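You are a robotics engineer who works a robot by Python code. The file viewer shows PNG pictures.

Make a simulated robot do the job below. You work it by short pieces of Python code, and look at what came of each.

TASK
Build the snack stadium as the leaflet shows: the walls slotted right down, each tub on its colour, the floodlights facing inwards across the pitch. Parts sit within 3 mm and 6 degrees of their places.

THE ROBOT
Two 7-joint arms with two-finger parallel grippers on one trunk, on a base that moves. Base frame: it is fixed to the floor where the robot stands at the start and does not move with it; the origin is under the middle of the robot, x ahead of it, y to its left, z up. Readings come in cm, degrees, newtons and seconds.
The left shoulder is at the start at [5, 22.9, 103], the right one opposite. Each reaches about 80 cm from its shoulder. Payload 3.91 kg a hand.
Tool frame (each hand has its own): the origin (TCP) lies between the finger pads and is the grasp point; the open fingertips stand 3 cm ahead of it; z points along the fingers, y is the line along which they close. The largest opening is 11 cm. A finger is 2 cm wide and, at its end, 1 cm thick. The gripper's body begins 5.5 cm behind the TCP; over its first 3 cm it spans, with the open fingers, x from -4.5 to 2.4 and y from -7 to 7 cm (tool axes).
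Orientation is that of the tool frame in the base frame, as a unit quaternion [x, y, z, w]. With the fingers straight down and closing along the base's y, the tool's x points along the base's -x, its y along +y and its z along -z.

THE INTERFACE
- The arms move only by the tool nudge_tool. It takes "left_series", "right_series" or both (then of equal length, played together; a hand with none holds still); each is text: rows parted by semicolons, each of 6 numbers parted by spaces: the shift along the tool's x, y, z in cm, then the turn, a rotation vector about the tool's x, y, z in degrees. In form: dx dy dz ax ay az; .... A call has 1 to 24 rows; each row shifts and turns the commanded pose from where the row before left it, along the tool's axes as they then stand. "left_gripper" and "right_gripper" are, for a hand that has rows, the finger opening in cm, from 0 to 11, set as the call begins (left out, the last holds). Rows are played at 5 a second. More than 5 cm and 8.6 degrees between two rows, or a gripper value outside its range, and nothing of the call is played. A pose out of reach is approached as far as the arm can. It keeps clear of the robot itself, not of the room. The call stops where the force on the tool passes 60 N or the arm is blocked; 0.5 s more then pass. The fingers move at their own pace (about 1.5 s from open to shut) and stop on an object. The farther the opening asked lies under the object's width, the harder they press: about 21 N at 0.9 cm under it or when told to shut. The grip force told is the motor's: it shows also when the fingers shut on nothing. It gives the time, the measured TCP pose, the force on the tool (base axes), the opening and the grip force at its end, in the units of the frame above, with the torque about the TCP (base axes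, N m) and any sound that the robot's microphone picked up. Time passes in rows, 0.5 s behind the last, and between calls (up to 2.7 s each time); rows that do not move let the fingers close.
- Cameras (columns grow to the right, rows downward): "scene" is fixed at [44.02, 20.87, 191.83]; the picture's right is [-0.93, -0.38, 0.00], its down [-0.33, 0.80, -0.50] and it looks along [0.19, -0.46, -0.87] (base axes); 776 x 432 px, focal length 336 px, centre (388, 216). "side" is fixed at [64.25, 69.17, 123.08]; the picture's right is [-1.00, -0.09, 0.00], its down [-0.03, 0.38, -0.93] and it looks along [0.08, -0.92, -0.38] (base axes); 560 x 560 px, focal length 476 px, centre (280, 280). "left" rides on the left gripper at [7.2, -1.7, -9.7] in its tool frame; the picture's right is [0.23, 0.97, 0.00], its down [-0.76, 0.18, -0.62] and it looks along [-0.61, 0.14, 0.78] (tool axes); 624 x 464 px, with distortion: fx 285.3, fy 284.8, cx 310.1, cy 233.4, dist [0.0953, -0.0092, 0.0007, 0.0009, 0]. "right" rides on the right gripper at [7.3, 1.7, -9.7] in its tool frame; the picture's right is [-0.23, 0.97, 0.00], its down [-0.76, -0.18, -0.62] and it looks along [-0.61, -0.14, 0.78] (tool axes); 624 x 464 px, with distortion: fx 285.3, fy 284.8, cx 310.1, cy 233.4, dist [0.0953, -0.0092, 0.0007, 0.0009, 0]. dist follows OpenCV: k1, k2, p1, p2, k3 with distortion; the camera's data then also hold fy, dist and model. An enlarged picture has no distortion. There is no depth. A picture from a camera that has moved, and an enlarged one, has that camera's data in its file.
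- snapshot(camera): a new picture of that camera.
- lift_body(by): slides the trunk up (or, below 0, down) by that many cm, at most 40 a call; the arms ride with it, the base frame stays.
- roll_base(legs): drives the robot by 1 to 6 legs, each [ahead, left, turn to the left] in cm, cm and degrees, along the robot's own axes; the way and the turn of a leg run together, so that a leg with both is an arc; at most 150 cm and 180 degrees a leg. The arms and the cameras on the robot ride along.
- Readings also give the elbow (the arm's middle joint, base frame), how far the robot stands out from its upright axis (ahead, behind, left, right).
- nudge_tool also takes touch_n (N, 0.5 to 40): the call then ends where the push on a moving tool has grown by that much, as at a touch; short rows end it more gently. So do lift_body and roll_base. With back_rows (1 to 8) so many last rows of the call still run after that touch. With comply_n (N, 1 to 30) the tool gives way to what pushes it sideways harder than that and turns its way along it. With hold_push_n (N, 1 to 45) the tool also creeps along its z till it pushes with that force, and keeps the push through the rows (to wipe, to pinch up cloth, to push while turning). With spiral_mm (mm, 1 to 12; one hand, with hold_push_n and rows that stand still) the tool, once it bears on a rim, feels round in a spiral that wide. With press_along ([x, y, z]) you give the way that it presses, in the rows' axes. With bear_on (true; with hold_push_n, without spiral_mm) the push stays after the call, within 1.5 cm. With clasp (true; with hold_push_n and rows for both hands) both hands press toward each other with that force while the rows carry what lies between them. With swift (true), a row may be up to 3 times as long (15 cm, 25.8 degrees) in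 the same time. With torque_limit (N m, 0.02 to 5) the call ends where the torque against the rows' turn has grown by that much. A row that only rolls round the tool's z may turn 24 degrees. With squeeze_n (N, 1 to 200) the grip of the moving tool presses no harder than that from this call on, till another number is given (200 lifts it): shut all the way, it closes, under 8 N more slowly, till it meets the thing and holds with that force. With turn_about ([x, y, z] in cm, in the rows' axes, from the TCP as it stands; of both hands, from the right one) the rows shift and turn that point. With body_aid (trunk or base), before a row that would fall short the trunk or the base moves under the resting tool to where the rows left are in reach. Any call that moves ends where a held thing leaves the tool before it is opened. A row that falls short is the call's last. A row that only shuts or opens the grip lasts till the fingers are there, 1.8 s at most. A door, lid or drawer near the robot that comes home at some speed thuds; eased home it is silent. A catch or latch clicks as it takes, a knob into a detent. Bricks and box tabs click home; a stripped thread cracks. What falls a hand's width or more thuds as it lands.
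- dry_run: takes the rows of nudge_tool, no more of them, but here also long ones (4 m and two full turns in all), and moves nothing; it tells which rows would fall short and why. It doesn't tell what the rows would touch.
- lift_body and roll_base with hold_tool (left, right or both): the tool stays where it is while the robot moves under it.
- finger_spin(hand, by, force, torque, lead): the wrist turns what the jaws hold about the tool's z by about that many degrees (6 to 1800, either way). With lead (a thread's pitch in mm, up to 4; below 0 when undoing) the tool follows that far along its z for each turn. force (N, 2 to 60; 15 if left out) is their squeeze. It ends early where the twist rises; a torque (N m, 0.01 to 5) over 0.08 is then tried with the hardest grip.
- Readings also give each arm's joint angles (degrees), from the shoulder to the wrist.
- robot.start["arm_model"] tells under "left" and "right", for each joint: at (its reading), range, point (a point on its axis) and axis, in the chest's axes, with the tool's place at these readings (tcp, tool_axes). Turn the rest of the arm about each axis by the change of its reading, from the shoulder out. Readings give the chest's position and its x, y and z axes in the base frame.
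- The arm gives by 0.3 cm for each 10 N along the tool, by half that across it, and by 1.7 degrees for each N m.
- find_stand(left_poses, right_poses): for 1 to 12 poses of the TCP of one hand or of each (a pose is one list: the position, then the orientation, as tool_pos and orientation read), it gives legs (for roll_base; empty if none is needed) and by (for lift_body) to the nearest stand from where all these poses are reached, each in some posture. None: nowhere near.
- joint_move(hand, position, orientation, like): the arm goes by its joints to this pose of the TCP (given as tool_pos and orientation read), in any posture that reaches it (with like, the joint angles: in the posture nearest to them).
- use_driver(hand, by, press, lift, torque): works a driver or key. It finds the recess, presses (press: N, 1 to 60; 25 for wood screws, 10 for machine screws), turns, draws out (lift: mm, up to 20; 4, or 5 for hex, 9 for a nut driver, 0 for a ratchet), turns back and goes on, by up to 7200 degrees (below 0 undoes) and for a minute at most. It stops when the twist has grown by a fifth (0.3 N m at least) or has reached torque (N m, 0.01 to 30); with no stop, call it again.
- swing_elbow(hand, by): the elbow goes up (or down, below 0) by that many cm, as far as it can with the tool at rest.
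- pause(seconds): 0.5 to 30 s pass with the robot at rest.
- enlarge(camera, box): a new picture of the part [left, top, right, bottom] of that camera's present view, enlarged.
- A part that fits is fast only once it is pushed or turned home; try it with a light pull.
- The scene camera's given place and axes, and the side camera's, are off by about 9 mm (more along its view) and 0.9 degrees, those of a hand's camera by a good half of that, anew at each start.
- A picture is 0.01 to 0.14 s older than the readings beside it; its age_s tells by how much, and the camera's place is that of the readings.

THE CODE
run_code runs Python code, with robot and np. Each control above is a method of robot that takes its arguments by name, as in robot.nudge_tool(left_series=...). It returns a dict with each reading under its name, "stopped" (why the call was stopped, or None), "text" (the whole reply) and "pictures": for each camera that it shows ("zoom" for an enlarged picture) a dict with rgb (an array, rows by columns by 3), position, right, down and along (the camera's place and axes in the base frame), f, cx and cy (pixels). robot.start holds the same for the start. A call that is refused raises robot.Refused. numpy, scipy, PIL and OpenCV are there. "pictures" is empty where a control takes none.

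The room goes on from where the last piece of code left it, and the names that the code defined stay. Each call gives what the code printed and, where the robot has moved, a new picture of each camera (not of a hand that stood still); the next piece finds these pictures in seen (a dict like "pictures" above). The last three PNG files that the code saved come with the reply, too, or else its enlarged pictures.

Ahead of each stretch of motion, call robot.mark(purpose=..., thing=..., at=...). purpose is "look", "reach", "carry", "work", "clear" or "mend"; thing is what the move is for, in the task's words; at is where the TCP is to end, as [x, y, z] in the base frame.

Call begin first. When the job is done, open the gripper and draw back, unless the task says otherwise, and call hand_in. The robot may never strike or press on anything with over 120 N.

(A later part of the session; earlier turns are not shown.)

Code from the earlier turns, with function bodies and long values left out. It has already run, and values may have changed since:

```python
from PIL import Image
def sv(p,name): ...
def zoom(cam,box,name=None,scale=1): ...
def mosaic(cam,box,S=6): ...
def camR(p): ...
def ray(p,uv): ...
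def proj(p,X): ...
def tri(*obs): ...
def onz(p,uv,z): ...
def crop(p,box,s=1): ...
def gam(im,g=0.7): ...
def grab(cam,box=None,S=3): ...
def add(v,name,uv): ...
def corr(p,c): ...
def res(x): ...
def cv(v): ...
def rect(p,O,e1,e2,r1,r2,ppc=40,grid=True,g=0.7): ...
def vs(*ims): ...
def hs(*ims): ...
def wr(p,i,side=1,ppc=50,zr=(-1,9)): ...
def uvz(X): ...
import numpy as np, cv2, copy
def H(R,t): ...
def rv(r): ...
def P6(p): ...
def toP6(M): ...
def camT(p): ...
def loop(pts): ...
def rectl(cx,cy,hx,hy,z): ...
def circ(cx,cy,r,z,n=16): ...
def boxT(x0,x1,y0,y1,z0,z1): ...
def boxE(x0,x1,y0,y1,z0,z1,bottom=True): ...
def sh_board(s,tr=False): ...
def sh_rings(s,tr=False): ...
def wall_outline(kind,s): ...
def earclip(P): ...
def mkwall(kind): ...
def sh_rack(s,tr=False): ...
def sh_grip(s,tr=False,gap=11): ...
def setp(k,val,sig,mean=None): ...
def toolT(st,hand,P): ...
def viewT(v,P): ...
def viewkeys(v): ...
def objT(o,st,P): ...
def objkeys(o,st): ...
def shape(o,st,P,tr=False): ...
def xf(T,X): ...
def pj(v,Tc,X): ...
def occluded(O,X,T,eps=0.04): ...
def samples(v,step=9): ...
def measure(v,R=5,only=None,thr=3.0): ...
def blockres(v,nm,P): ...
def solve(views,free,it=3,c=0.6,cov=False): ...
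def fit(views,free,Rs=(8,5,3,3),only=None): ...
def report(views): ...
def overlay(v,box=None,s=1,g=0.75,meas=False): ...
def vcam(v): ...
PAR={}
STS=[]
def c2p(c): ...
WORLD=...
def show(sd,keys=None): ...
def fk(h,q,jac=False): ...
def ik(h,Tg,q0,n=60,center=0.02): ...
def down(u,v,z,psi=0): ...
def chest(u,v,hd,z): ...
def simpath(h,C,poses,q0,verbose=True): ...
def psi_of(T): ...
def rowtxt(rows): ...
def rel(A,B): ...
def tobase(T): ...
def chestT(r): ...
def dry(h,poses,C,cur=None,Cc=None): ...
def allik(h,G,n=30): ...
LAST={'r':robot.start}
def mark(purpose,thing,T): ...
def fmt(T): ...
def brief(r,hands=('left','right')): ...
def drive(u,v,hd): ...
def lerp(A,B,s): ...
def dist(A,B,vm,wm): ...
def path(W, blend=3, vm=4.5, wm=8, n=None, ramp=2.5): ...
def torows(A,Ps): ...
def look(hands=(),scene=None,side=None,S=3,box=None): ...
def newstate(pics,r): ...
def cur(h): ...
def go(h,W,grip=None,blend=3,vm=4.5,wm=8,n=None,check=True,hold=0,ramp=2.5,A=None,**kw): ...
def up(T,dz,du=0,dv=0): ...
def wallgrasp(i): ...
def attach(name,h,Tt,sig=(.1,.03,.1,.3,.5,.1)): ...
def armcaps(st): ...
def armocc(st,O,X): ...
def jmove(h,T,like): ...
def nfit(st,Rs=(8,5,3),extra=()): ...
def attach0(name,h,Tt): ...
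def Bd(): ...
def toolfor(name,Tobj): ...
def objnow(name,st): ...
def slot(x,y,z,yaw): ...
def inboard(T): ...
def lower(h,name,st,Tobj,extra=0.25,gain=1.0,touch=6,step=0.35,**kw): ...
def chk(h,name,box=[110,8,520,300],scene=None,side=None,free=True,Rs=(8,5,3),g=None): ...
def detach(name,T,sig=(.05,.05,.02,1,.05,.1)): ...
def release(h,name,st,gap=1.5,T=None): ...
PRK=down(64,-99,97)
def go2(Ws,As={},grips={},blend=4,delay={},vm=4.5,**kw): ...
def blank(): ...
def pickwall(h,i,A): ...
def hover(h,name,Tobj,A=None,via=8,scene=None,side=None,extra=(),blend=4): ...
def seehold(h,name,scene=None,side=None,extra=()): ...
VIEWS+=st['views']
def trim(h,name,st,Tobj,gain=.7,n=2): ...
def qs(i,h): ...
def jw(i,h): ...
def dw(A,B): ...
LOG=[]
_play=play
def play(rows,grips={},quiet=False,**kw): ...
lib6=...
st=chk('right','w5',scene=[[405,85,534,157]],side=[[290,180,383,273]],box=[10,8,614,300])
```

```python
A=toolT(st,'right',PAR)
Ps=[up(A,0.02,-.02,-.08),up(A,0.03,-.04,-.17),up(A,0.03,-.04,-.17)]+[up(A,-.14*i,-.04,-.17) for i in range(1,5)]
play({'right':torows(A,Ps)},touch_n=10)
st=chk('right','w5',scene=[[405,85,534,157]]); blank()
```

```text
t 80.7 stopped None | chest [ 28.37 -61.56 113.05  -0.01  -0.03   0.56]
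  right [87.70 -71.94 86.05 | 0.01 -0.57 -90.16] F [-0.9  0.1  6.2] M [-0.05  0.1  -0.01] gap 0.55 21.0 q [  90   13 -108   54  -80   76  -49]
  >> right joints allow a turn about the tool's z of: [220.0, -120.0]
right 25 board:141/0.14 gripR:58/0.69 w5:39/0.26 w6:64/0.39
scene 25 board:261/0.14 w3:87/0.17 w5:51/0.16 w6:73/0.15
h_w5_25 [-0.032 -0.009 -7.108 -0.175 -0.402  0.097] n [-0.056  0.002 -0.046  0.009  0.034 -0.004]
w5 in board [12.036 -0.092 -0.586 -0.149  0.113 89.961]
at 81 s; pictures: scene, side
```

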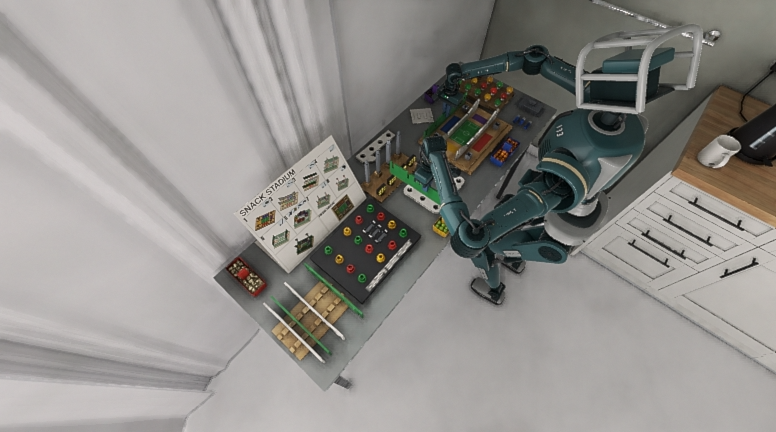

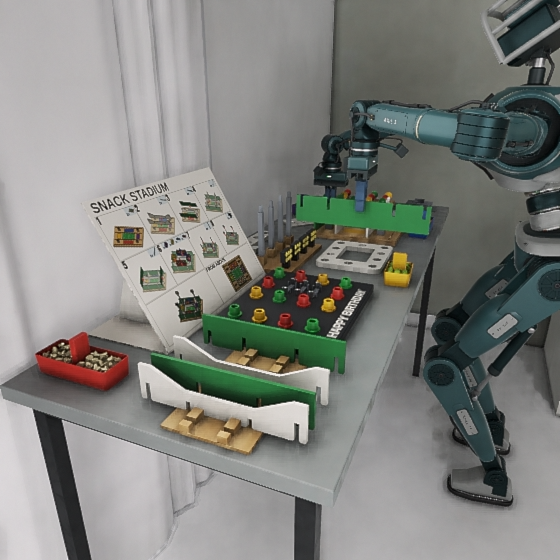

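```python
mark('clear','green long wall',PRK)
release('right','w5',st)
A=toolT(st,'right',PAR)
Hv=toolfor('w0',slot(-12,0,0.6,90)); mark('carry','green long wall',up(Hv,-1.2))
go2({'right':[up(A,9),PRK],'left':[up(Hv,9),Hv]},As={'right':A,'left':toolT(STS[19],'left',PAR)},delay={'left':3})
st=seehold('left','w0',scene=[[405,95,534,167]],side=[[325,180,418,273]],extra=[WORLD['w5']['key']])
print(inboard(objnow('w5',st)))
overlay(st['views'][0],s=.6).save('a.png'); hs(overlay(st['views'][1]),overlay(st['views'][2])).save('b.png')
```

```text
t 81.7 stopped None | chest [ 28.43 -61.56 113.04  -0.     0.01   0.56]
  right [87.70 -71.94 86.05 | 0.01 -0.57 -90.16] F [-0.1 -0.  -0.3] M [-0.02  0.06 -0.02] gap 1.52 0.1 q [  90   13 -108   54  -80   76  -49]
  >> right joints allow a turn about the tool's z of: [220.0, -120.0]
t 86.0 stopped None | chest [ 28.49 -61.69 113.37   0.     0.     0.56]
  right [63.81 -99.29 96.58 | 0.24 -0.08 0.25] F [-0.3  0.1  0.5] M [-0.    0.01  0.  ] gap 1.52 0.1 q [ 108   85 -104  121  -87   92 -144]
  left [63.69 -71.92 87.26 | 0.20 0.28 -90.07] F [-1.  -0.4 -1.1] M [ 0.03  0.04 -0.01] gap 0.55 20.7 q [  87   -4 -100   91   87  -80    5]
  >> left joints allow a turn about the tool's z of: [170.0, -170.0] / right joints allow a turn about the tool's z of: [310.0, -20.0]
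   right err [ 0.18 -0.31  0.46 -0.17  0.   -0.21] rows 19
   left err [ 0.03 -0.05  0.07 -0.04  0.04  0.01] rows 19
left 26 board:317/0.36 gripL:59/1.01 w0:109/0.39 w3:143/0.29 w6:58/0.34
scene 26 board:114/0.17 holes:10/0.13 w0:7/0.16 w3:12/0.11 w5:105/0.17 w6:56/0.13
side 26 board:187/0.29 holes:150/0.07 gripL:28/0.24 w0:57/0.55 w3:65/0.14 w5:33/0.19 w6:79/0.14
h_w0_17 [ 0.015  0.019 -7.096  0.101  0.158 -0.021] n [ 0.016  0.071 -0.066  0.087  0.019  0.002]
w0 in board [-11.983   0.05    0.596  -0.02   -0.073  89.979]
[12.038 -0.099 -0.593 -0.178  0.082 89.93 ]
at 86 s; pictures: scene, right, left, side, a.png, b.png
```

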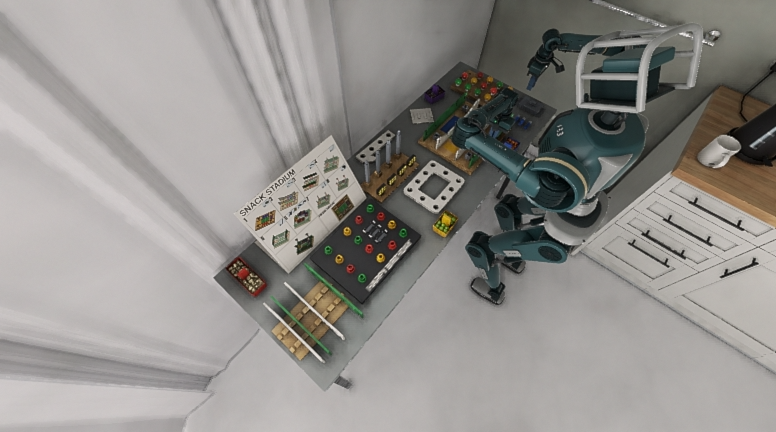

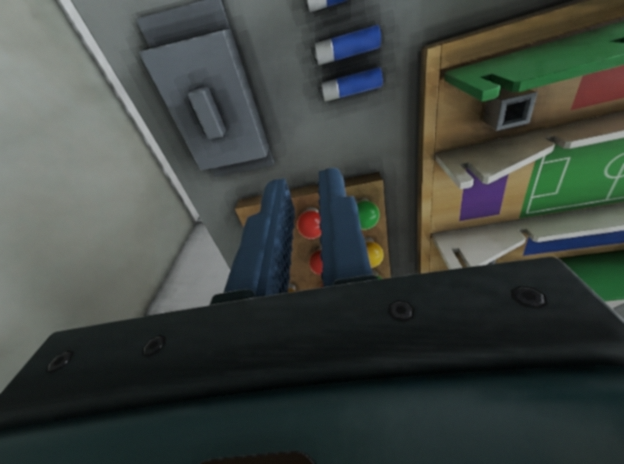

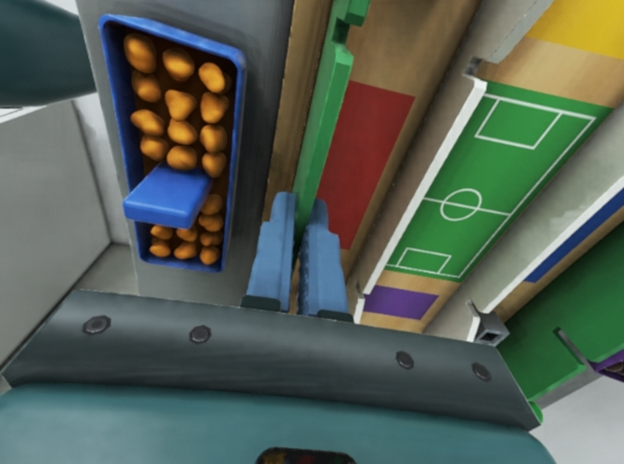

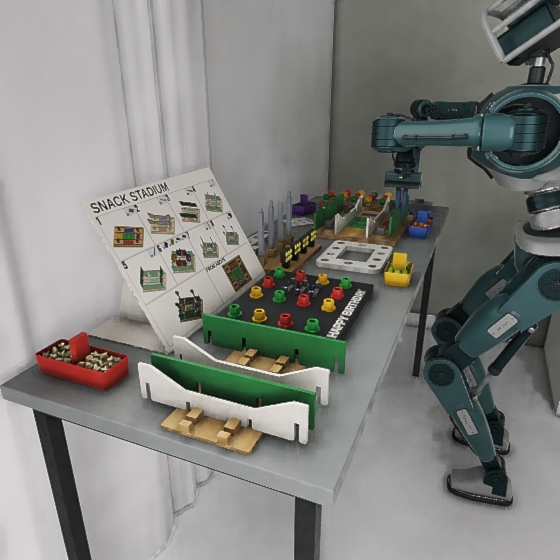

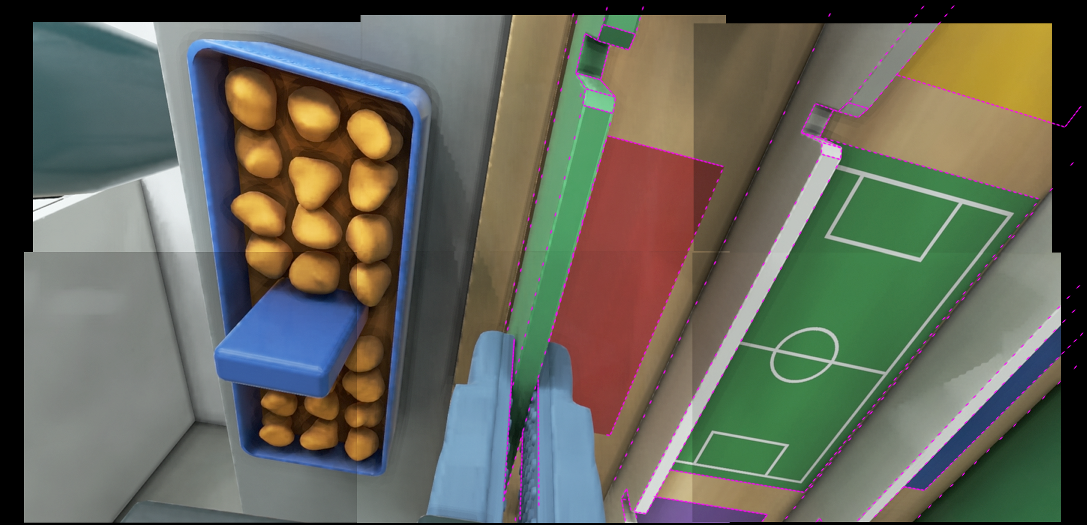

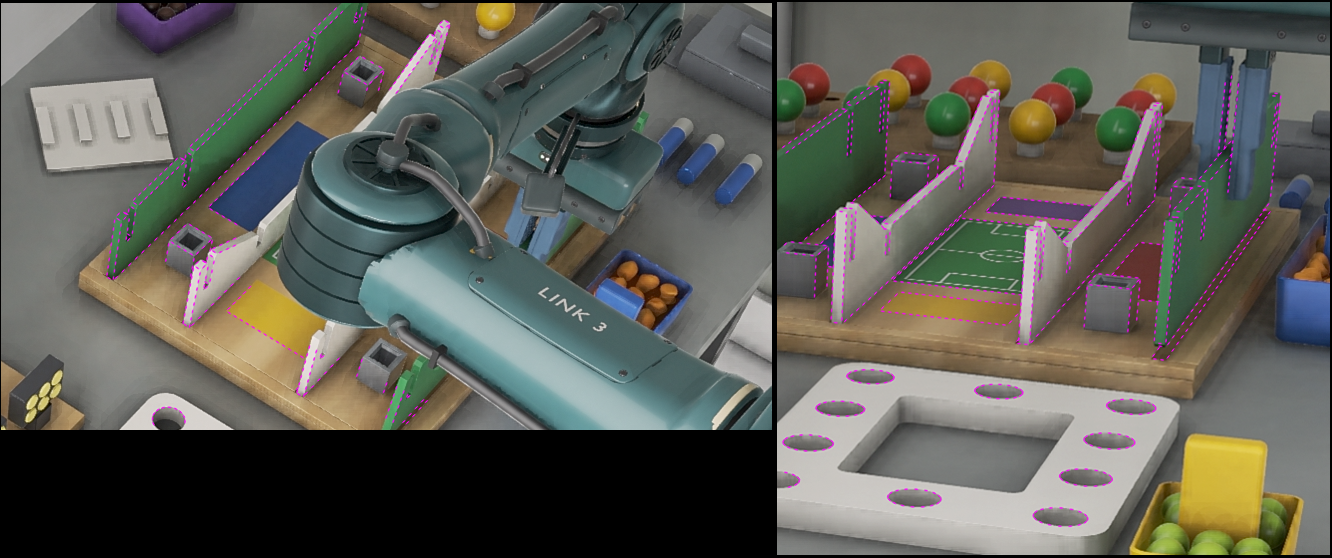

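```python
lower('left','w0',st,slot(-12,-.03,-.6,90),gain=.4,step=.3,touch=8)
st=chk('left','w0',side=[[325,180,418,273]]); blank()
```

```text
t 87.4 stopped None | chest [ 28.46 -61.67 113.39  -0.01  -0.02   0.57]
  left [63.62 -71.98 86.12 | 0.20 0.28 -90.00] F [-0.4  1.6  5.5] M [ 0.06  0.01 -0.02] gap 0.55 20.7 q [  86   -4 -101   90   86  -80    4]
  >> left joints allow a turn about the tool's z of: [170.0, -170.0]
left 27 board:169/0.34 gripL:59/1.08 w0:106/0.45 w3:114/0.37 w6:3/0.76
side 27 board:195/0.25 holes:150/0.07 gripL:28/0.38 w0:38/0.21 w3:65/0.17 w5:33/0.39 w6:79/0.14
h_w0_27 [ 0.01   0.012 -7.135  0.148  0.186  0.011] n [ 0.019 -0.06  -0.071  0.064  0.083  0.018]
w0 in board [-11.978   0.067  -0.61    0.032  -0.116  90.06 ]
at 87 s; pictures: scene, left, side
```

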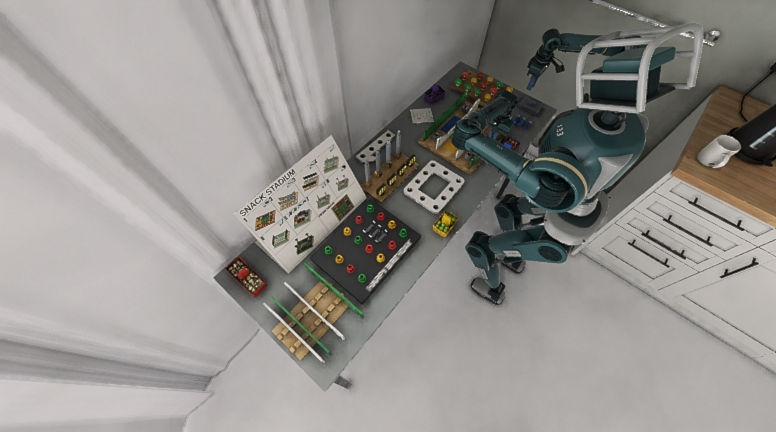

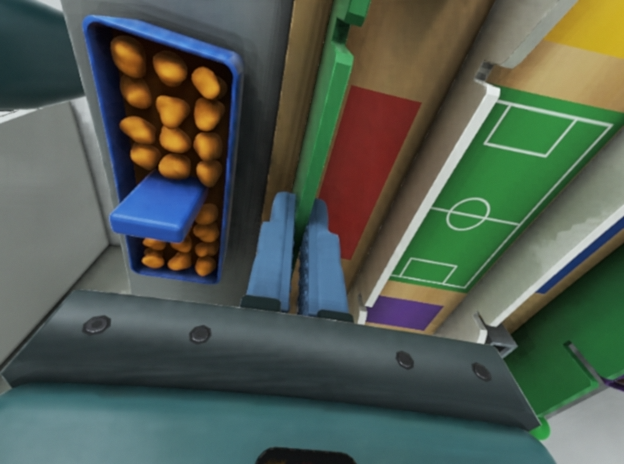

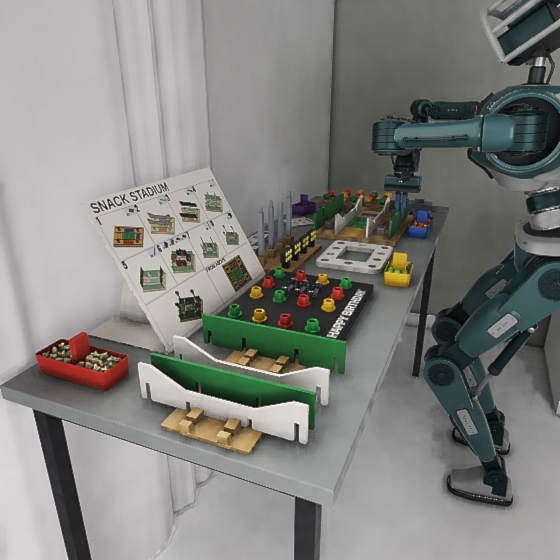

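```python
Tp=down(70,-40.5,94); mark('clear','green long wall',Tp)
release('left','w0',st)
A=toolT(st,'left',PAR)
go('left',[up(A,8),Tp],A=A,blend=3)
mark('reach','white cross wall',wallgrasp(1))
r=drive(28,16.3,0)
st=look(('left','right'),scene=[[405,85,534,157]])
nfit(st,(10,6,4,3),[WORLD[w]['key'] for w in('w0','w3','w5','w6')]); report(st['views']); VIEWS+=st['views']
sd=fit(VIEWS,lambda k:True,(3,)); show(sd,lambda k:k[0] in 'cbs')
for w in('w0','w3','w6','w5'): print(w,inboard(objnow(w,st)))
print(fmt(toolT(st,'left',PAR)),fmt(wallgrasp(1))); stR=st
overlay(st['views'][2],s=1.5).save('b.png')
```

```text
t 88.4 stopped None | chest [ 28.48 -61.68 113.37   0.     0.     0.56]
  left [63.61 -71.98 86.11 | 0.20 0.28 -90.00] F [ 0.3  1.  -0.3] M [ 0.01 -0.01  0.01] gap 1.53 0.0 q [  86   -4 -101   90   86  -80    4]
  >> left joints allow a turn about the tool's z of: [170.0, -170.0]
t 91.9 stopped None | chest [ 28.48 -61.69 113.34   0.     0.     0.56]
  left [69.98 -40.66 93.57 | -0.10 -0.13 0.01] F [-0.   0.4  0.6] M [-0.01  0.02  0.  ] gap 1.53 0.0 q [ 94  52 -96 114  91 -86  61]
  >> left joints allow a turn about the tool's z of: [230.0, -110.0]
  now [70.02 -40.59 93.52 | -0.10 -0.15 0.05] err(tool) [-0.021 -0.09   0.48   0.103 -0.146 -0.045] rows 15
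leg [-0.1, 78.0, -0.6]
t 99.0 stopped None | chest [ 28.64  17.08 113.37  -0.06  -0.    -0.96]
  left [70.74 37.05 93.64 | -0.21 -0.15 -1.39] F [ 1.   0.2 -0.2] M [-0.04 -0.   -0.01] gap 1.53 0.1 q [ 94  52 -96 114  91 -86  61]
  right [63.00 -21.41 96.53 | 0.11 0.02 -1.26] F [-0.7  0.1  0.6] M [-0.01 -0.    0.02] gap 1.52 0.1 q [ 108   85 -104  121  -87   92 -144]
left 28 gripL:73/0.67 w1:162/0.17 w2:52/0.36 w4:190/0.11 w7:100/0.20
right 28 board:54/0.32 rings:114/0.13 holes:144/0.14 gripR:87/0.98 w3:35/0.13
scene 28 board:268/0.14 w0:47/0.19 w3:81/0.17 w5:119/0.14 w6:103/0.15
c_scene [ 0.601  0.647 -2.416 -0.391  0.181 -0.25 ] sd [0.031 0.031 0.029 0.012 0.013 0.013]
c_side [ 0.26   0.418  0.052  0.243 -0.339 -0.05 ] sd [0.029 0.027 0.026 0.009 0.013 0.009]
c_left [ 0.539 -0.713 -1.287  0.371  0.344  0.119] sd [0.006 0.014 0.016 0.022 0.022 0.022]
c_right [ 0.252  0.171  0.019  0.477 -0.133 -0.248] sd [0.005 0.014 0.016 0.023 0.021 0.022]
s_board [ 4.499  7.492  1.994  5.992  8.498  3.492  1.989 11.495  4.995 11.989  0.369 16.508  8.498 11.51   1.146  2.416  0.8    0.     0.   ] sd 
board [ 75.67  -71.891  79.626  -0.011   0.021  -0.07 ] sd [0.016 0.015 0.012 0.011 0.011 0.015]
s_wall [ 0.293  0.371 16.378 13.371  6.555  5.927  7.996 14.994  5.004 11.991  3.759  3.127  0.24 ] sd 
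s_grip [0.991 2.994 0.08 ] sd [0.004 0.02  0.002]
w0 [-11.949   0.039  -0.605  -0.155  -0.114  90.025]
w3 [-5.057 -0.04  -0.587  0.072 -0.004 89.991]
w6 [ 4.964  0.027 -0.589  0.013  0.004 89.946]
w5 [12.036 -0.096 -0.596 -0.168  0.059 89.945]
[70.74 37.06 93.57 | -0.21 -0.24 -1.50] [70.06 37.15 82.81 | 0.00 0.00 -0.07]
at 99 s; pictures: scene, right, left, side, b.png
```

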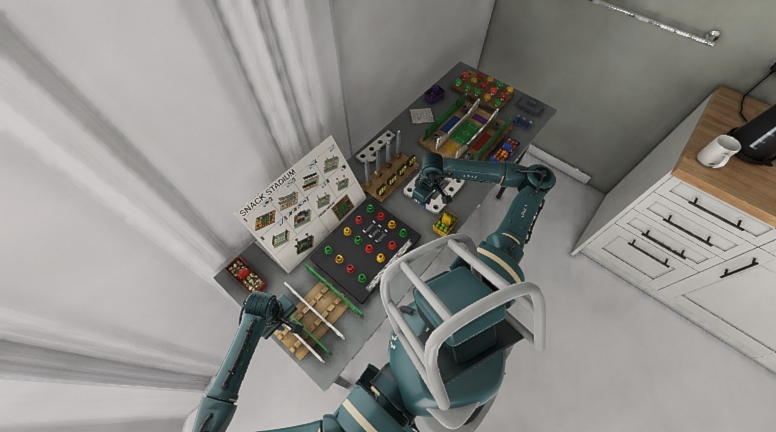

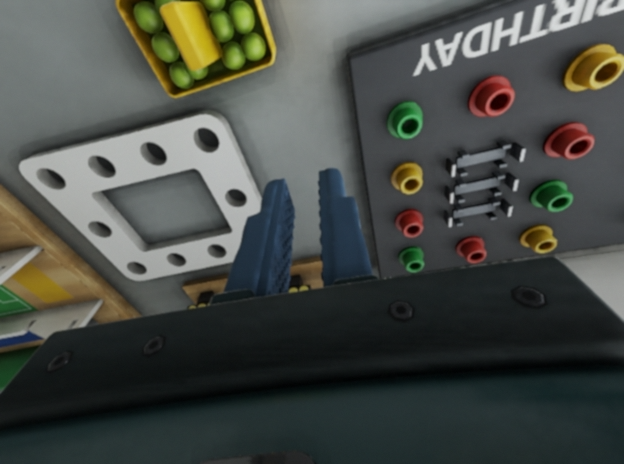

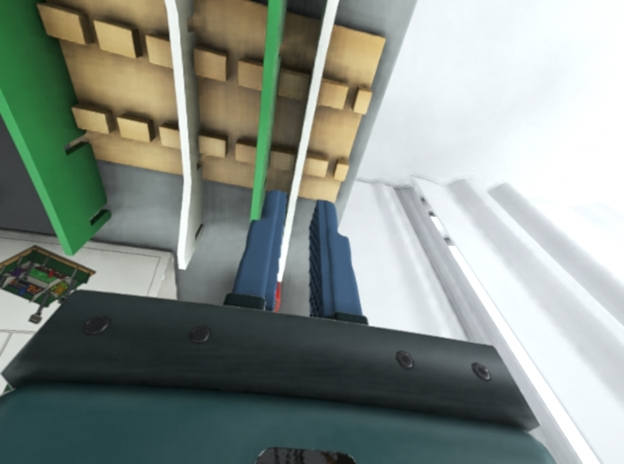

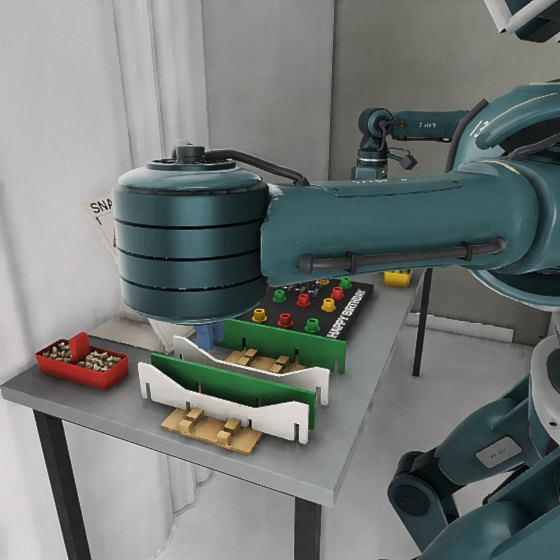

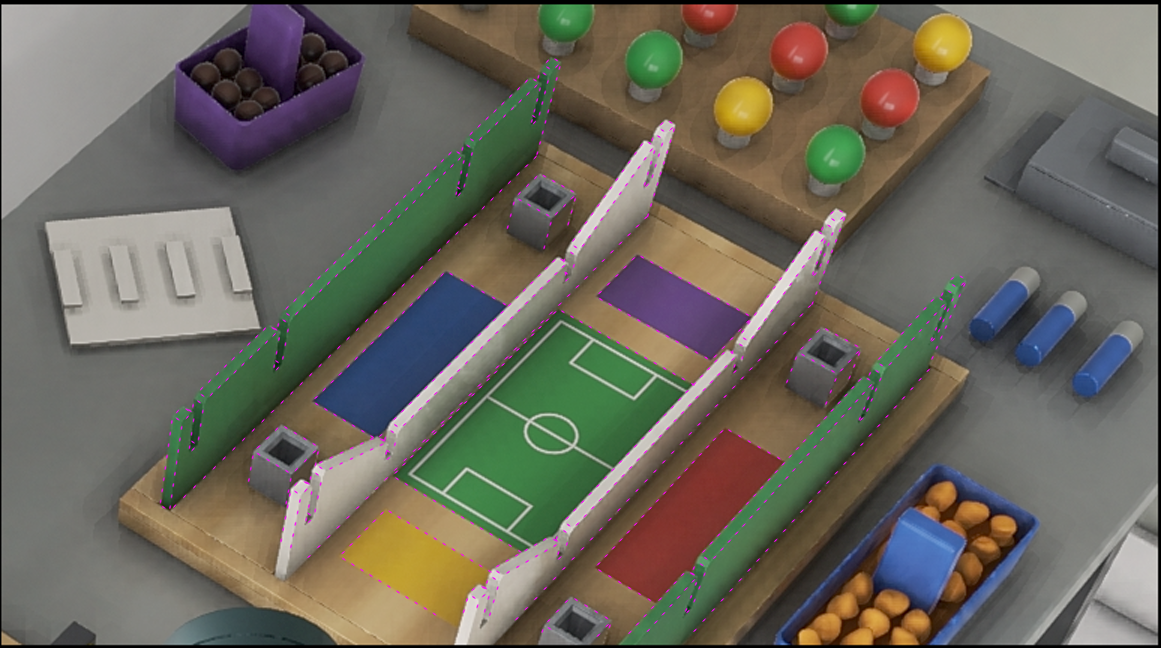

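```python
G,T=pickwall('left',1,toolT(st,'left',PAR))
G4=wallgrasp(4); Hv=G4.copy(); Hv[2,3]=91
mark('reach','white cross wall',G4)
go2({'left':[up(G,11.5),down(67,52,95.5)],'right':[up(Hv,3),Hv]},As={'left':lerp(T,G,.5),'right':toolT(stR,'right',PAR)},blend=3)
st=look(('right',)); nfit(st); report(st['views']); VIEWS+=st['views']
G,T=pickwall('right',4,toolT(st,'right',PAR))
```

```text
t 100.8 stopped None | chest [ 28.81  17.15 113.41   0.     0.    -0.96]
  left [69.98 37.00 82.98 | 0.11 0.02 0.01] F [-0.1 -0.8  1. ] M [ 0.02  0.02 -0.02] gap 1.53 0.0 q [  83   50 -103  111   79  -75   64]
  >> left joints allow a turn about the tool's z of: [230.0, -110.0]
  now [70.05 37.07 82.98 | 0.15 0.02 0.03] err(tool) [ 0.01  -0.082 -0.174 -0.145  0.016 -0.094] rows 7
grasp err [ 0.026 -0.099 -0.14  -0.118  0.031 -0.113]
left 29 gripL:89/1.01 w1:141/0.13 w2:52/0.24 w4:54/0.09
t 101.3 stopped None | chest [ 28.81  17.15 113.4    0.     0.    -0.96]
  left [69.98 37.00 82.97 | 0.11 0.02 0.01] F [-0.4  0.4 -0.2] M [-0.01 -0.   -0.01] gap 0.52 21.2 q [  83   50 -103  111   79  -75   64]
  >> left joints allow a turn about the tool's z of: [230.0, -110.0]
h_w1_30 [-0.029  0.    -4.29   0.     0.037  0.   ]
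t 104.6 stopped None | chest [ 28.81  17.14 113.37   0.     0.    -0.97]
  left [66.91 52.07 95.56 | 0.11 0.02 0.01] F [-0.1  0.1 -0.7] M [ 0.03 -0.01 -0.03] gap 0.51 20.9 q [ 97  78 -95 118  92 -91  40]
  right [69.96 28.07 91.20 | 0.03 -0.23 0.12] F [ 0.5 -0.2  0.4] M [-0.    0.01  0.01] gap 1.52 0.2 q [  94   -6 -101   77  -84   80  -98]
  >> left joints allow a turn about the tool's z of: [210.0, -130.0] / right joints allow a turn about the tool's z of: [280.0, -70.0]
   left err [ 0.09  0.04 -0.06 -0.11  0.04 -0.05] rows 14
   right err [-0.01 -0.1  -0.17 -0.07 -0.16 -0.08] rows 14
right 30 rings:62/0.27 gripR:90/1.35 w2:94/0.42 w4:96/0.15 w7:94/0.15
t 106.2 stopped None | chest [ 28.81  17.15 113.37  -0.     0.01  -0.96]
  right [69.90 28.16 82.77 | 0.15 -0.21 0.12] F [-0.6  0.   0. ] M [-0.03  0.01 -0.01] gap 1.52 0.0 q [  86   -8 -107   73  -90   73  -99]
  >> right joints allow a turn about the tool's z of: [270.0, -70.0]
  now [69.91 28.20 82.79 | 0.10 -0.18 0.02] err(tool) [ 0.137  0.039  0.018 -0.099 -0.177 -0.093] rows 6
grasp err [ 0.066  0.021  0.04  -0.091 -0.186 -0.113]
right 31 gripR:68/0.75 w2:46/0.30 w4:105/0.21 w7:5/0.76
t 107.2 stopped None | chest [ 28.81  17.15 113.37   0.     0.    -0.97]
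  right [69.93 28.16 82.77 | -0.28 0.31 0.01] F [ 0.3 -1.7  0.6] M [0.03 0.01 0.02] gap 0.52 21.0 q [  86   -9 -107   73  -89   74  -99]
  >> right joints allow a turn about the tool's z of: [270.0, -70.0]
h_w4_32 [-0.053  0.    -4.11   0.    -0.181  0.   ]
at 107 s; pictures: scene, right, left, side
```

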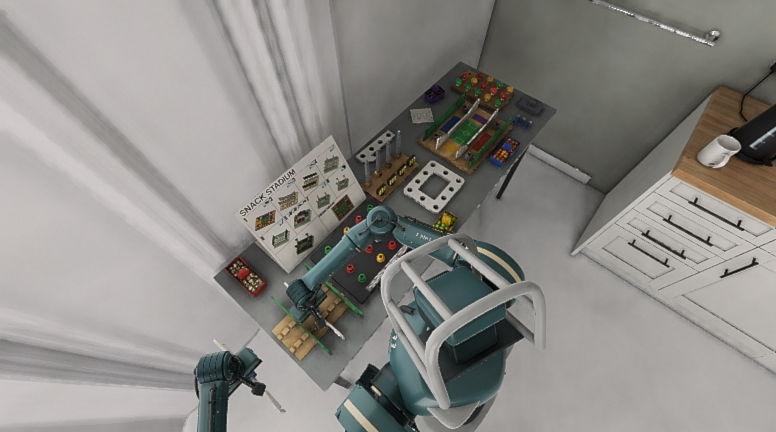

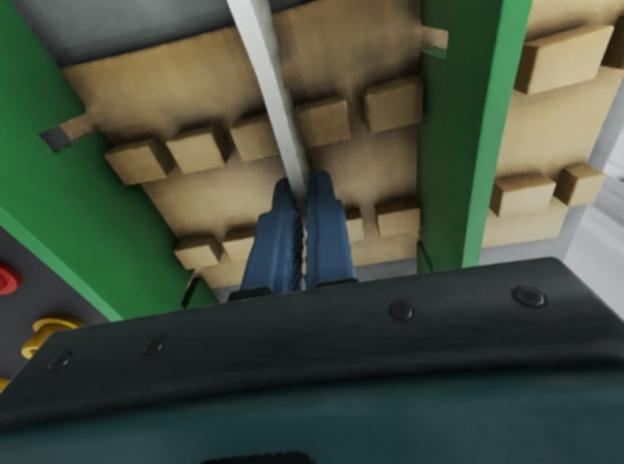

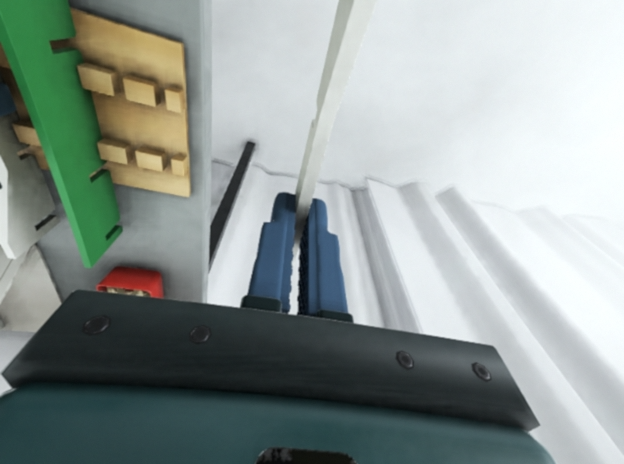

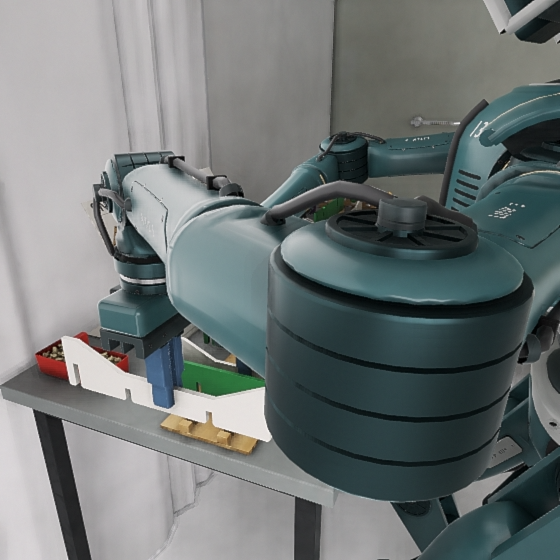

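```python
XY=179.87
Tg=toolfor('w4',slot(0,-8.02,0,XY)); mark('carry','white cross wall',Tg)
go('right',[up(G,10),up(G,12.5,0,-12)],A=lerp(T,G,.5),blend=2)
r=drive(28,-62,0)
st=look(('left','right'),scene=[[385,85,514,157]],side=[[285,160,450,245]])
nfit(st,(12,8,5,3),(WORLD['w1']['key'],WORLD['w4']['key'])); VIEWS+=st['views']; report(st['views']); print(PAR[WORLD['w1']['key']],PAR[WORLD['w4']['key']])
st=hover('right','w4',slot(0,-8.02,6.5,XY),via=4,blend=3,A=toolT(st,'right',PAR),scene=[[405,80,534,152]],side=[[315,170,408,263]])
overlay(st['views'][0],s=.6).save('a.png'); hs(overlay(st['views'][1]),overlay(st['views'][2])).save('b.png')
```

```text
t 109.2 stopped None | chest [ 28.82  17.15 113.44  -0.01   0.    -0.96]
  right [70.02 16.14 95.37 | -0.15 0.21 -0.45] F [ 0.6 -0.3 -1. ] M [ 0.01 -0.01 -0.03] gap 0.52 21.1 q [100  16 -99  98 -82  82 -99]
  >> right joints allow a turn about the tool's z of: [300.0, -70.0]
  now [69.92 16.09 95.41 | -0.14 0.23 -0.45] err(tool) [ 0.13  -0.065 -0.109  0.138  0.228  0.379] rows 7
leg [-0.2, -79.2, 1.0]
t 116.3 stopped None | chest [ 27.77 -61.41 113.36   0.01   0.    -0.08]
  left [65.43 -25.80 95.52 | 0.11 0.02 0.95] F [-0.4  0.3  0.5] M [-0.03  0.01 -0.03] gap 0.51 21.4 q [ 96  79 -94 118  92 -91  40]
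  right [69.09 -61.60 95.30 | -0.15 0.21 0.48] F [-0.3  0.   0.4] M [0.01 0.   0.03] gap 0.52 21.1 q [100  16 -99  98 -82  82 -99]
left 32 rings:165/0.17 holes:189/0.11 gripL:55/0.78 w1:135/0.26 w7:7/0.20
right 32 board:429/0.32 holes:69/0.19 gripR:53/0.88 w0:181/0.43 w3:262/0.22 w4:107/0.24 w5:1/1.19 w6:180/0.24
scene 32 board:147/0.17 w0:39/0.15 w3:55/0.16 w4:130/0.30 w5:112/0.18 w6:34/0.14
side 32 board:133/0.26 holes:12/0.08 gripL:4/0.25 gripR:3/0.09 w0:26/0.27 w1:146/0.26 w3:39/0.08 w4:66/0.14 w5:40/0.19 w6:30/0.11
[-0.047  0.001 -4.326  0.241  0.088  0.019] [-0.039 -0.007 -4.143 -0.301  0.292  0.02 ]
t 118.2 stopped None | chest [ 27.77 -61.28 113.46  -0.     0.01  -0.08]
  right [75.69 -80.01 90.33 | -0.52 0.38 -0.33] F [-0.   0.8 -0.2] M [0.   0.   0.01] gap 0.52 20.9 q [  95   41 -104   97  -88   80 -124]
  >> right joints allow a turn about the tool's z of: [300.0, -40.0]
  now [75.72 -80.05 90.26 | -0.49 0.41 -0.39] err(tool) [-0.073 -0.16   0.013  0.182  0.096  0.166] rows 8
right 33 board:376/0.23 gripR:51/1.01 w3:192/0.33 w4:106/0.25 w5:5/0.10 w6:180/0.29
scene 33 board:202/0.14 w0:45/0.28 w3:61/0.18 w4:119/0.27 w5:96/0.20 w6:62/0.16
side 33 board:129/0.29 holes:130/0.07 gripL:4/0.07 gripR:3/0.13 w0:26/0.24 w1:98/0.41 w3:37/0.11 w4:61/0.12 w5:20/0.21 w6:30/0.14
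h_w4_32 [-0.038 -0.007 -4.134 -0.308  0.289  0.011] n [ 0.059  0.128 -0.036 -0.025  0.078  0.005]
w4 in board [  0.001  -8.062   6.533   0.151  -0.175 179.69 ]
at 118 s; pictures: scene, right, left, side, a.png, b.png
```

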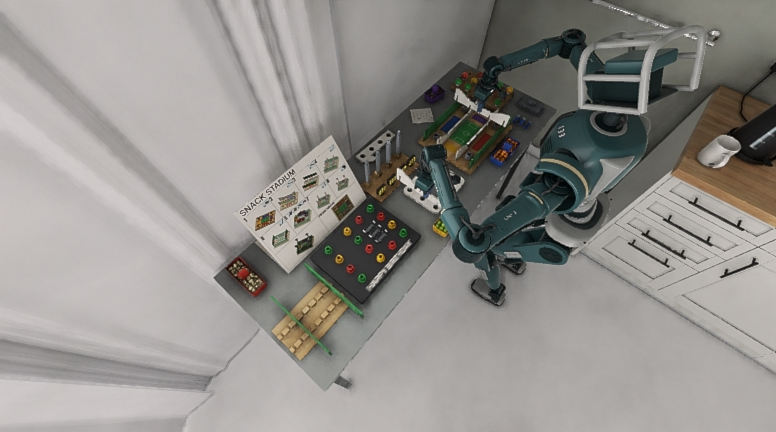

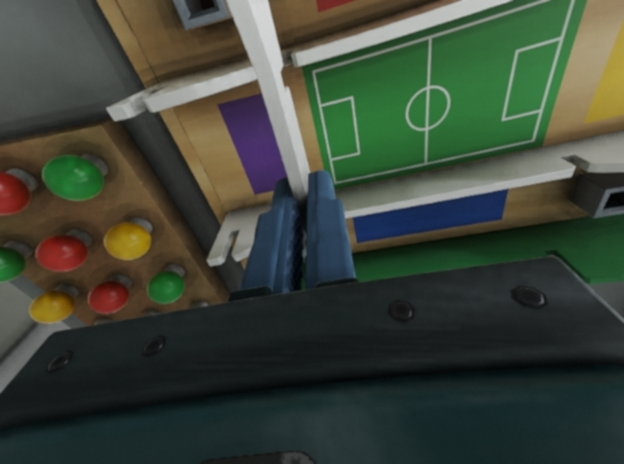

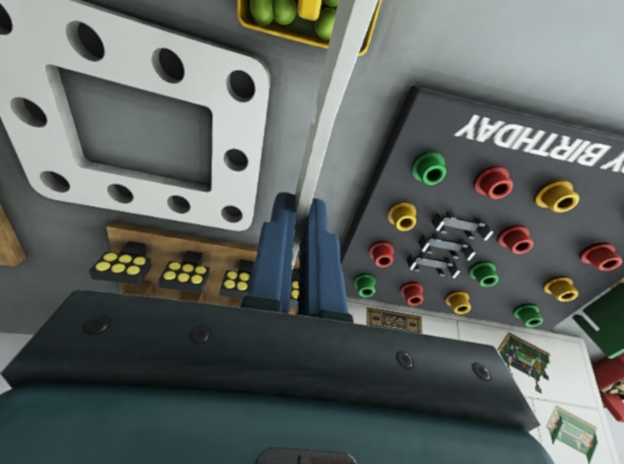

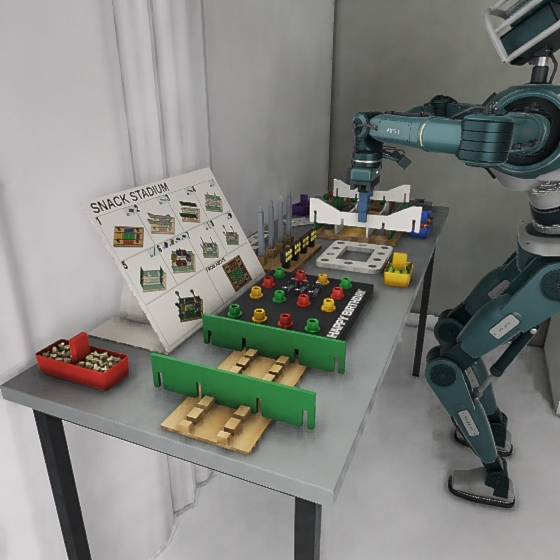

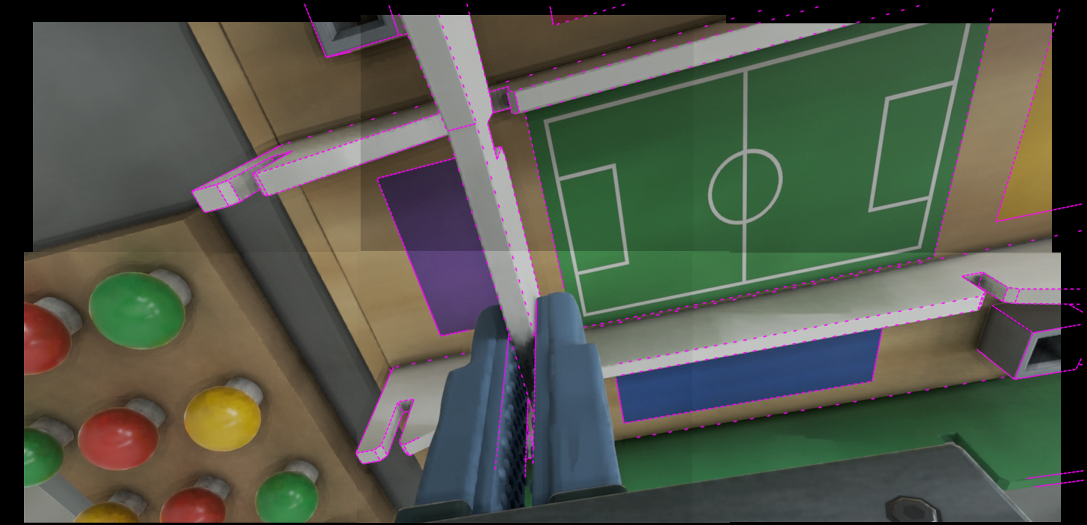

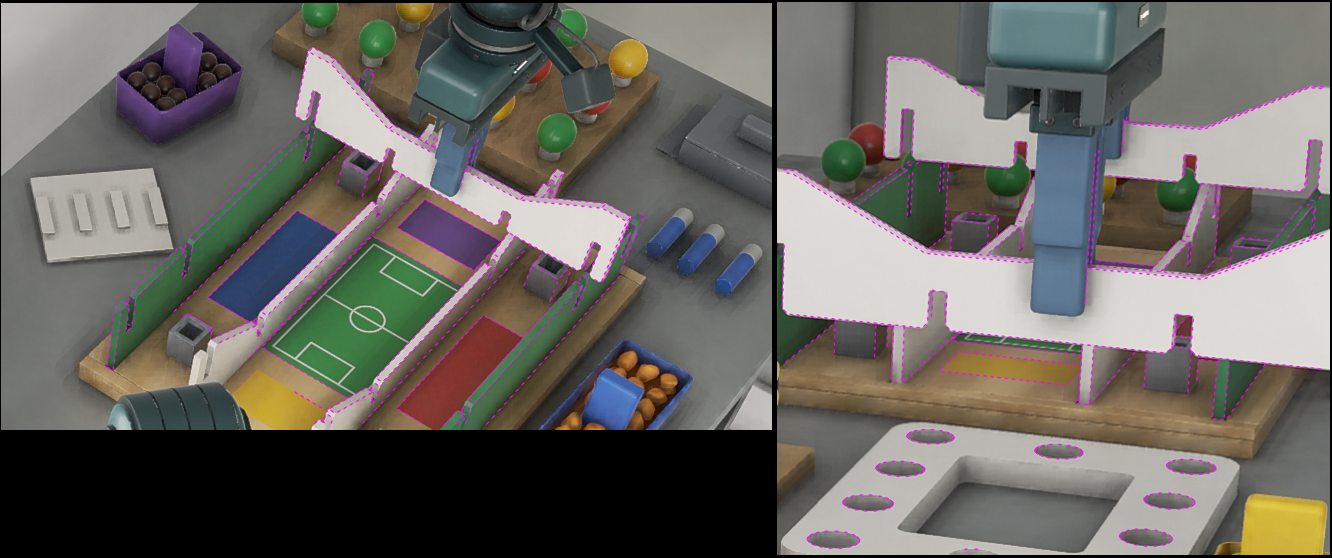

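```python
lower('right','w4',st,slot(0,-8.02,0,XY),gain=.4,step=.45,touch=9,extra=.3)
st=chk('right','w4',scene=[[405,80,534,152]]); overlay(st['views'][1],s=1.3).save('a.png')
```

```text
t 121.7 stopped None | chest [ 27.72 -61.27 113.47  -0.01  -0.04  -0.08]
  right [75.58 -79.82 83.78 | -0.39 0.29 -0.33] F [-0.  -0.9  6.7] M [0.01 0.04 0.  ] gap 0.52 21.3 q [  88   39 -106   94  -93   73 -124]
  >> right joints allow a turn about the tool's z of: [290.0, -40.0]
right 34 board:200/0.44 gripR:56/0.96 w3:119/0.42 w4:95/0.23 w6:11/0.20
scene 34 board:144/0.13 w0:49/2.64 w3:67/0.24 w4:74/0.15 w5:108/0.38 w6:51/0.15
h_w4_34 [-0.042 -0.001 -4.145 -0.236  0.399  0.052] n [ 0.038 -0.008 -0.05  -0.22   0.127 -0.036]
w4 in board [ -0.076  -7.951   0.021  -0.102   0.027 179.78 ]
at 122 s; pictures: scene, right, side, a.png
```

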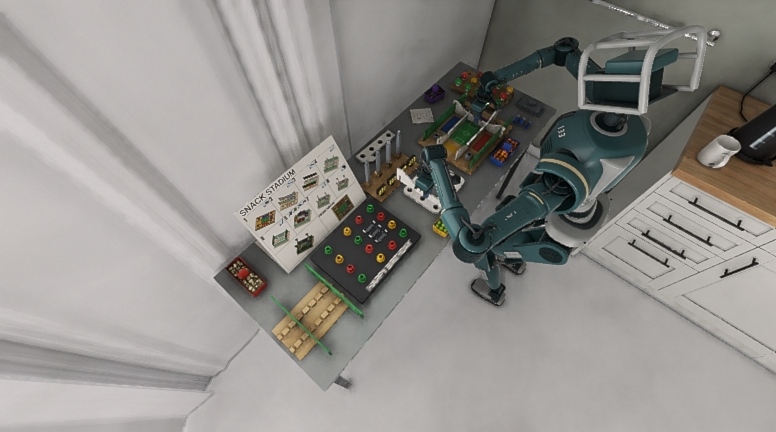

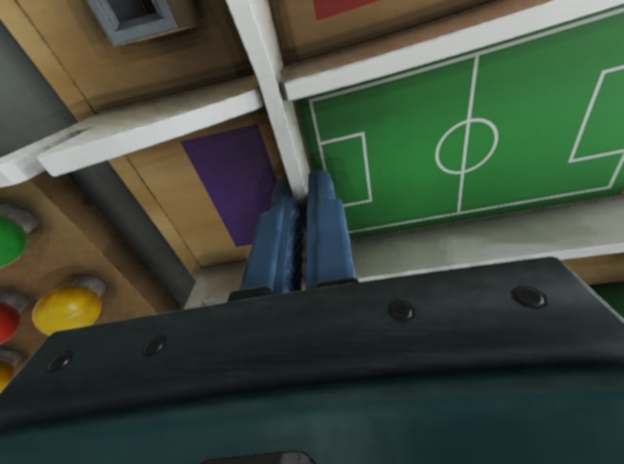

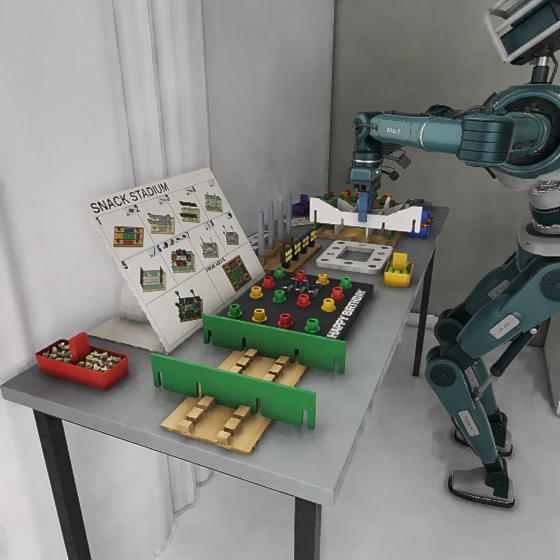

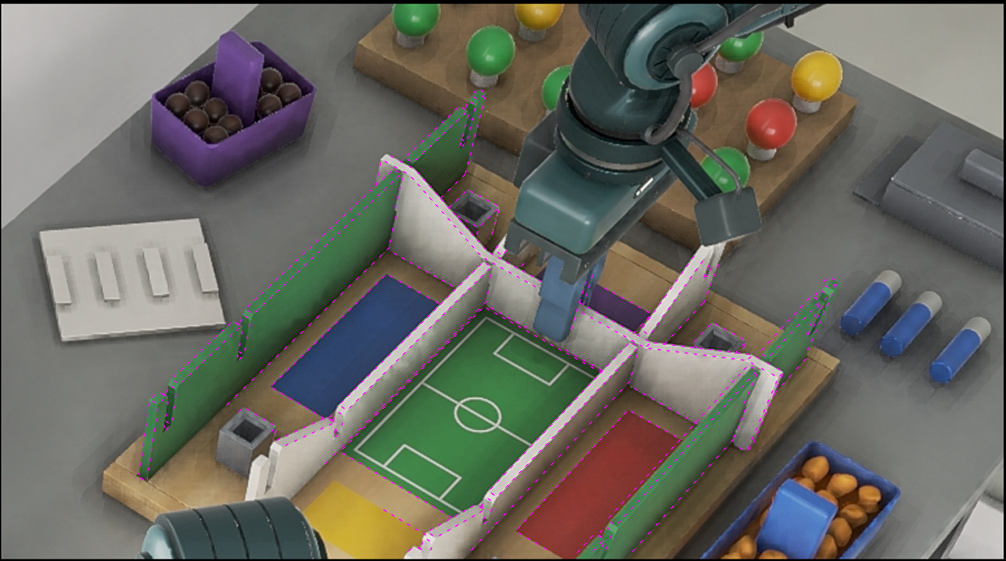

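```python
def renew(names,sig=(.08,.08,.03,1,.08,.15)):
    return [detach(n,P6(PAR[WORLD[n]['key']]),sig) for n in names]
mark('clear','white cross wall',PRK)
release('right','w4',st)
A=toolT(st,'right',PAR)
Hv=toolfor('w1',slot(0,7.99,6.5,XY)); mark('carry','white cross wall',up(Hv,-6.5))
go2({'right':[up(A,11),PRK],'left':[up(Hv,4),Hv]},As={'right':A,'left':toolT(STS[32],'left',PAR)},delay={'left':2},blend=3)
ks=renew(['w0','w3','w5','w6','w4'])
st=seehold('left','w1',scene=[[405,90,534,162]],side=[[315,170,408,263]],extra=ks)
for w in('w0','w3','w6','w5','w4'): print(w,inboard(objnow(w,st)))
overlay(st['views'][0],s=.6).save('a.png'); hs(overlay(st['views'][1]),overlay(st['views'][2])).save('b.png')
```

```text
t 122.7 stopped None | chest [ 27.77 -61.28 113.46   0.     0.    -0.08]
  right [75.59 -79.80 83.77 | -0.39 0.29 -0.33] F [ 0.2 -0.8 -0.2] M [-0.04  0.02  0.  ] gap 1.5 0.0 q [  88   39 -106   94  -93   73 -124]
  >> right joints allow a turn about the tool's z of: [290.0, -40.0]
t 126.0 stopped None | chest [ 27.72 -61.18 113.58   0.     0.    -0.08]
  right [64.01 -98.85 96.60 | -0.23 -0.03 0.14] F [-0.4 -0.5  0.4] M [-0.01  0.01  0.01] gap 1.5 0.1 q [ 103   83 -100  118  -88   92 -145]
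  left [75.69 -64.07 90.45 | 0.00 0.00 0.01] F [-0.4 -0.5  0.1] M [ 0.   -0.04  0.02] gap 0.51 20.8 q [ 88   7 -94  77  89 -85  70]
  >> left joints allow a turn about the tool's z of: [240.0, -100.0] / right joints allow a turn about the tool's z of: [310.0, -20.0]
   right err [-0.03  0.11  0.34  0.25 -0.04 -0.13] rows 14
   left err [-0.02 -0.07  0.08  0.18 -0.09 -0.23] rows 14
left 35 board:386/0.36 holes:91/0.16 gripL:58/0.84 w1:131/0.15 w3:220/0.26 w4:182/0.24 w5:42/0.11 w6:177/0.17
scene 35 board:48/0.21 w0:31/0.10 w1:45/0.44 w3:28/0.13 w4:31/0.14 w5:63/0.20 w6:1/0.24
side 35 board:142/0.22 holes:130/0.07 gripL:3/0.18 w0:40/0.16 w1:77/0.11 w3:44/0.08 w4:16/0.28 w5:42/0.18 w6:58/0.13
h_w1_30 [-0.048  0.002 -4.328  0.246  0.075  0.007] n [-0.081  0.103  0.034 -0.033  0.024  0.017]
w1 in board [   0.107    8.01     6.379    0.148    0.056 -179.93 ]
w0 [-11.952   0.044  -0.612  -0.31   -0.083  89.938]
w3 [-5.05   0.038 -0.583 -0.101 -0.019 89.974]
w6 [ 4.97   0.039 -0.589 -0.156 -0.036 89.95 ]
w5 [12.026 -0.056 -0.597 -0.239  0.005 89.843]
w4 [ -0.061  -7.967   0.026  -0.036   0.071 179.717]
at 126 s; pictures: scene, right, left, side, a.png, b.png
```

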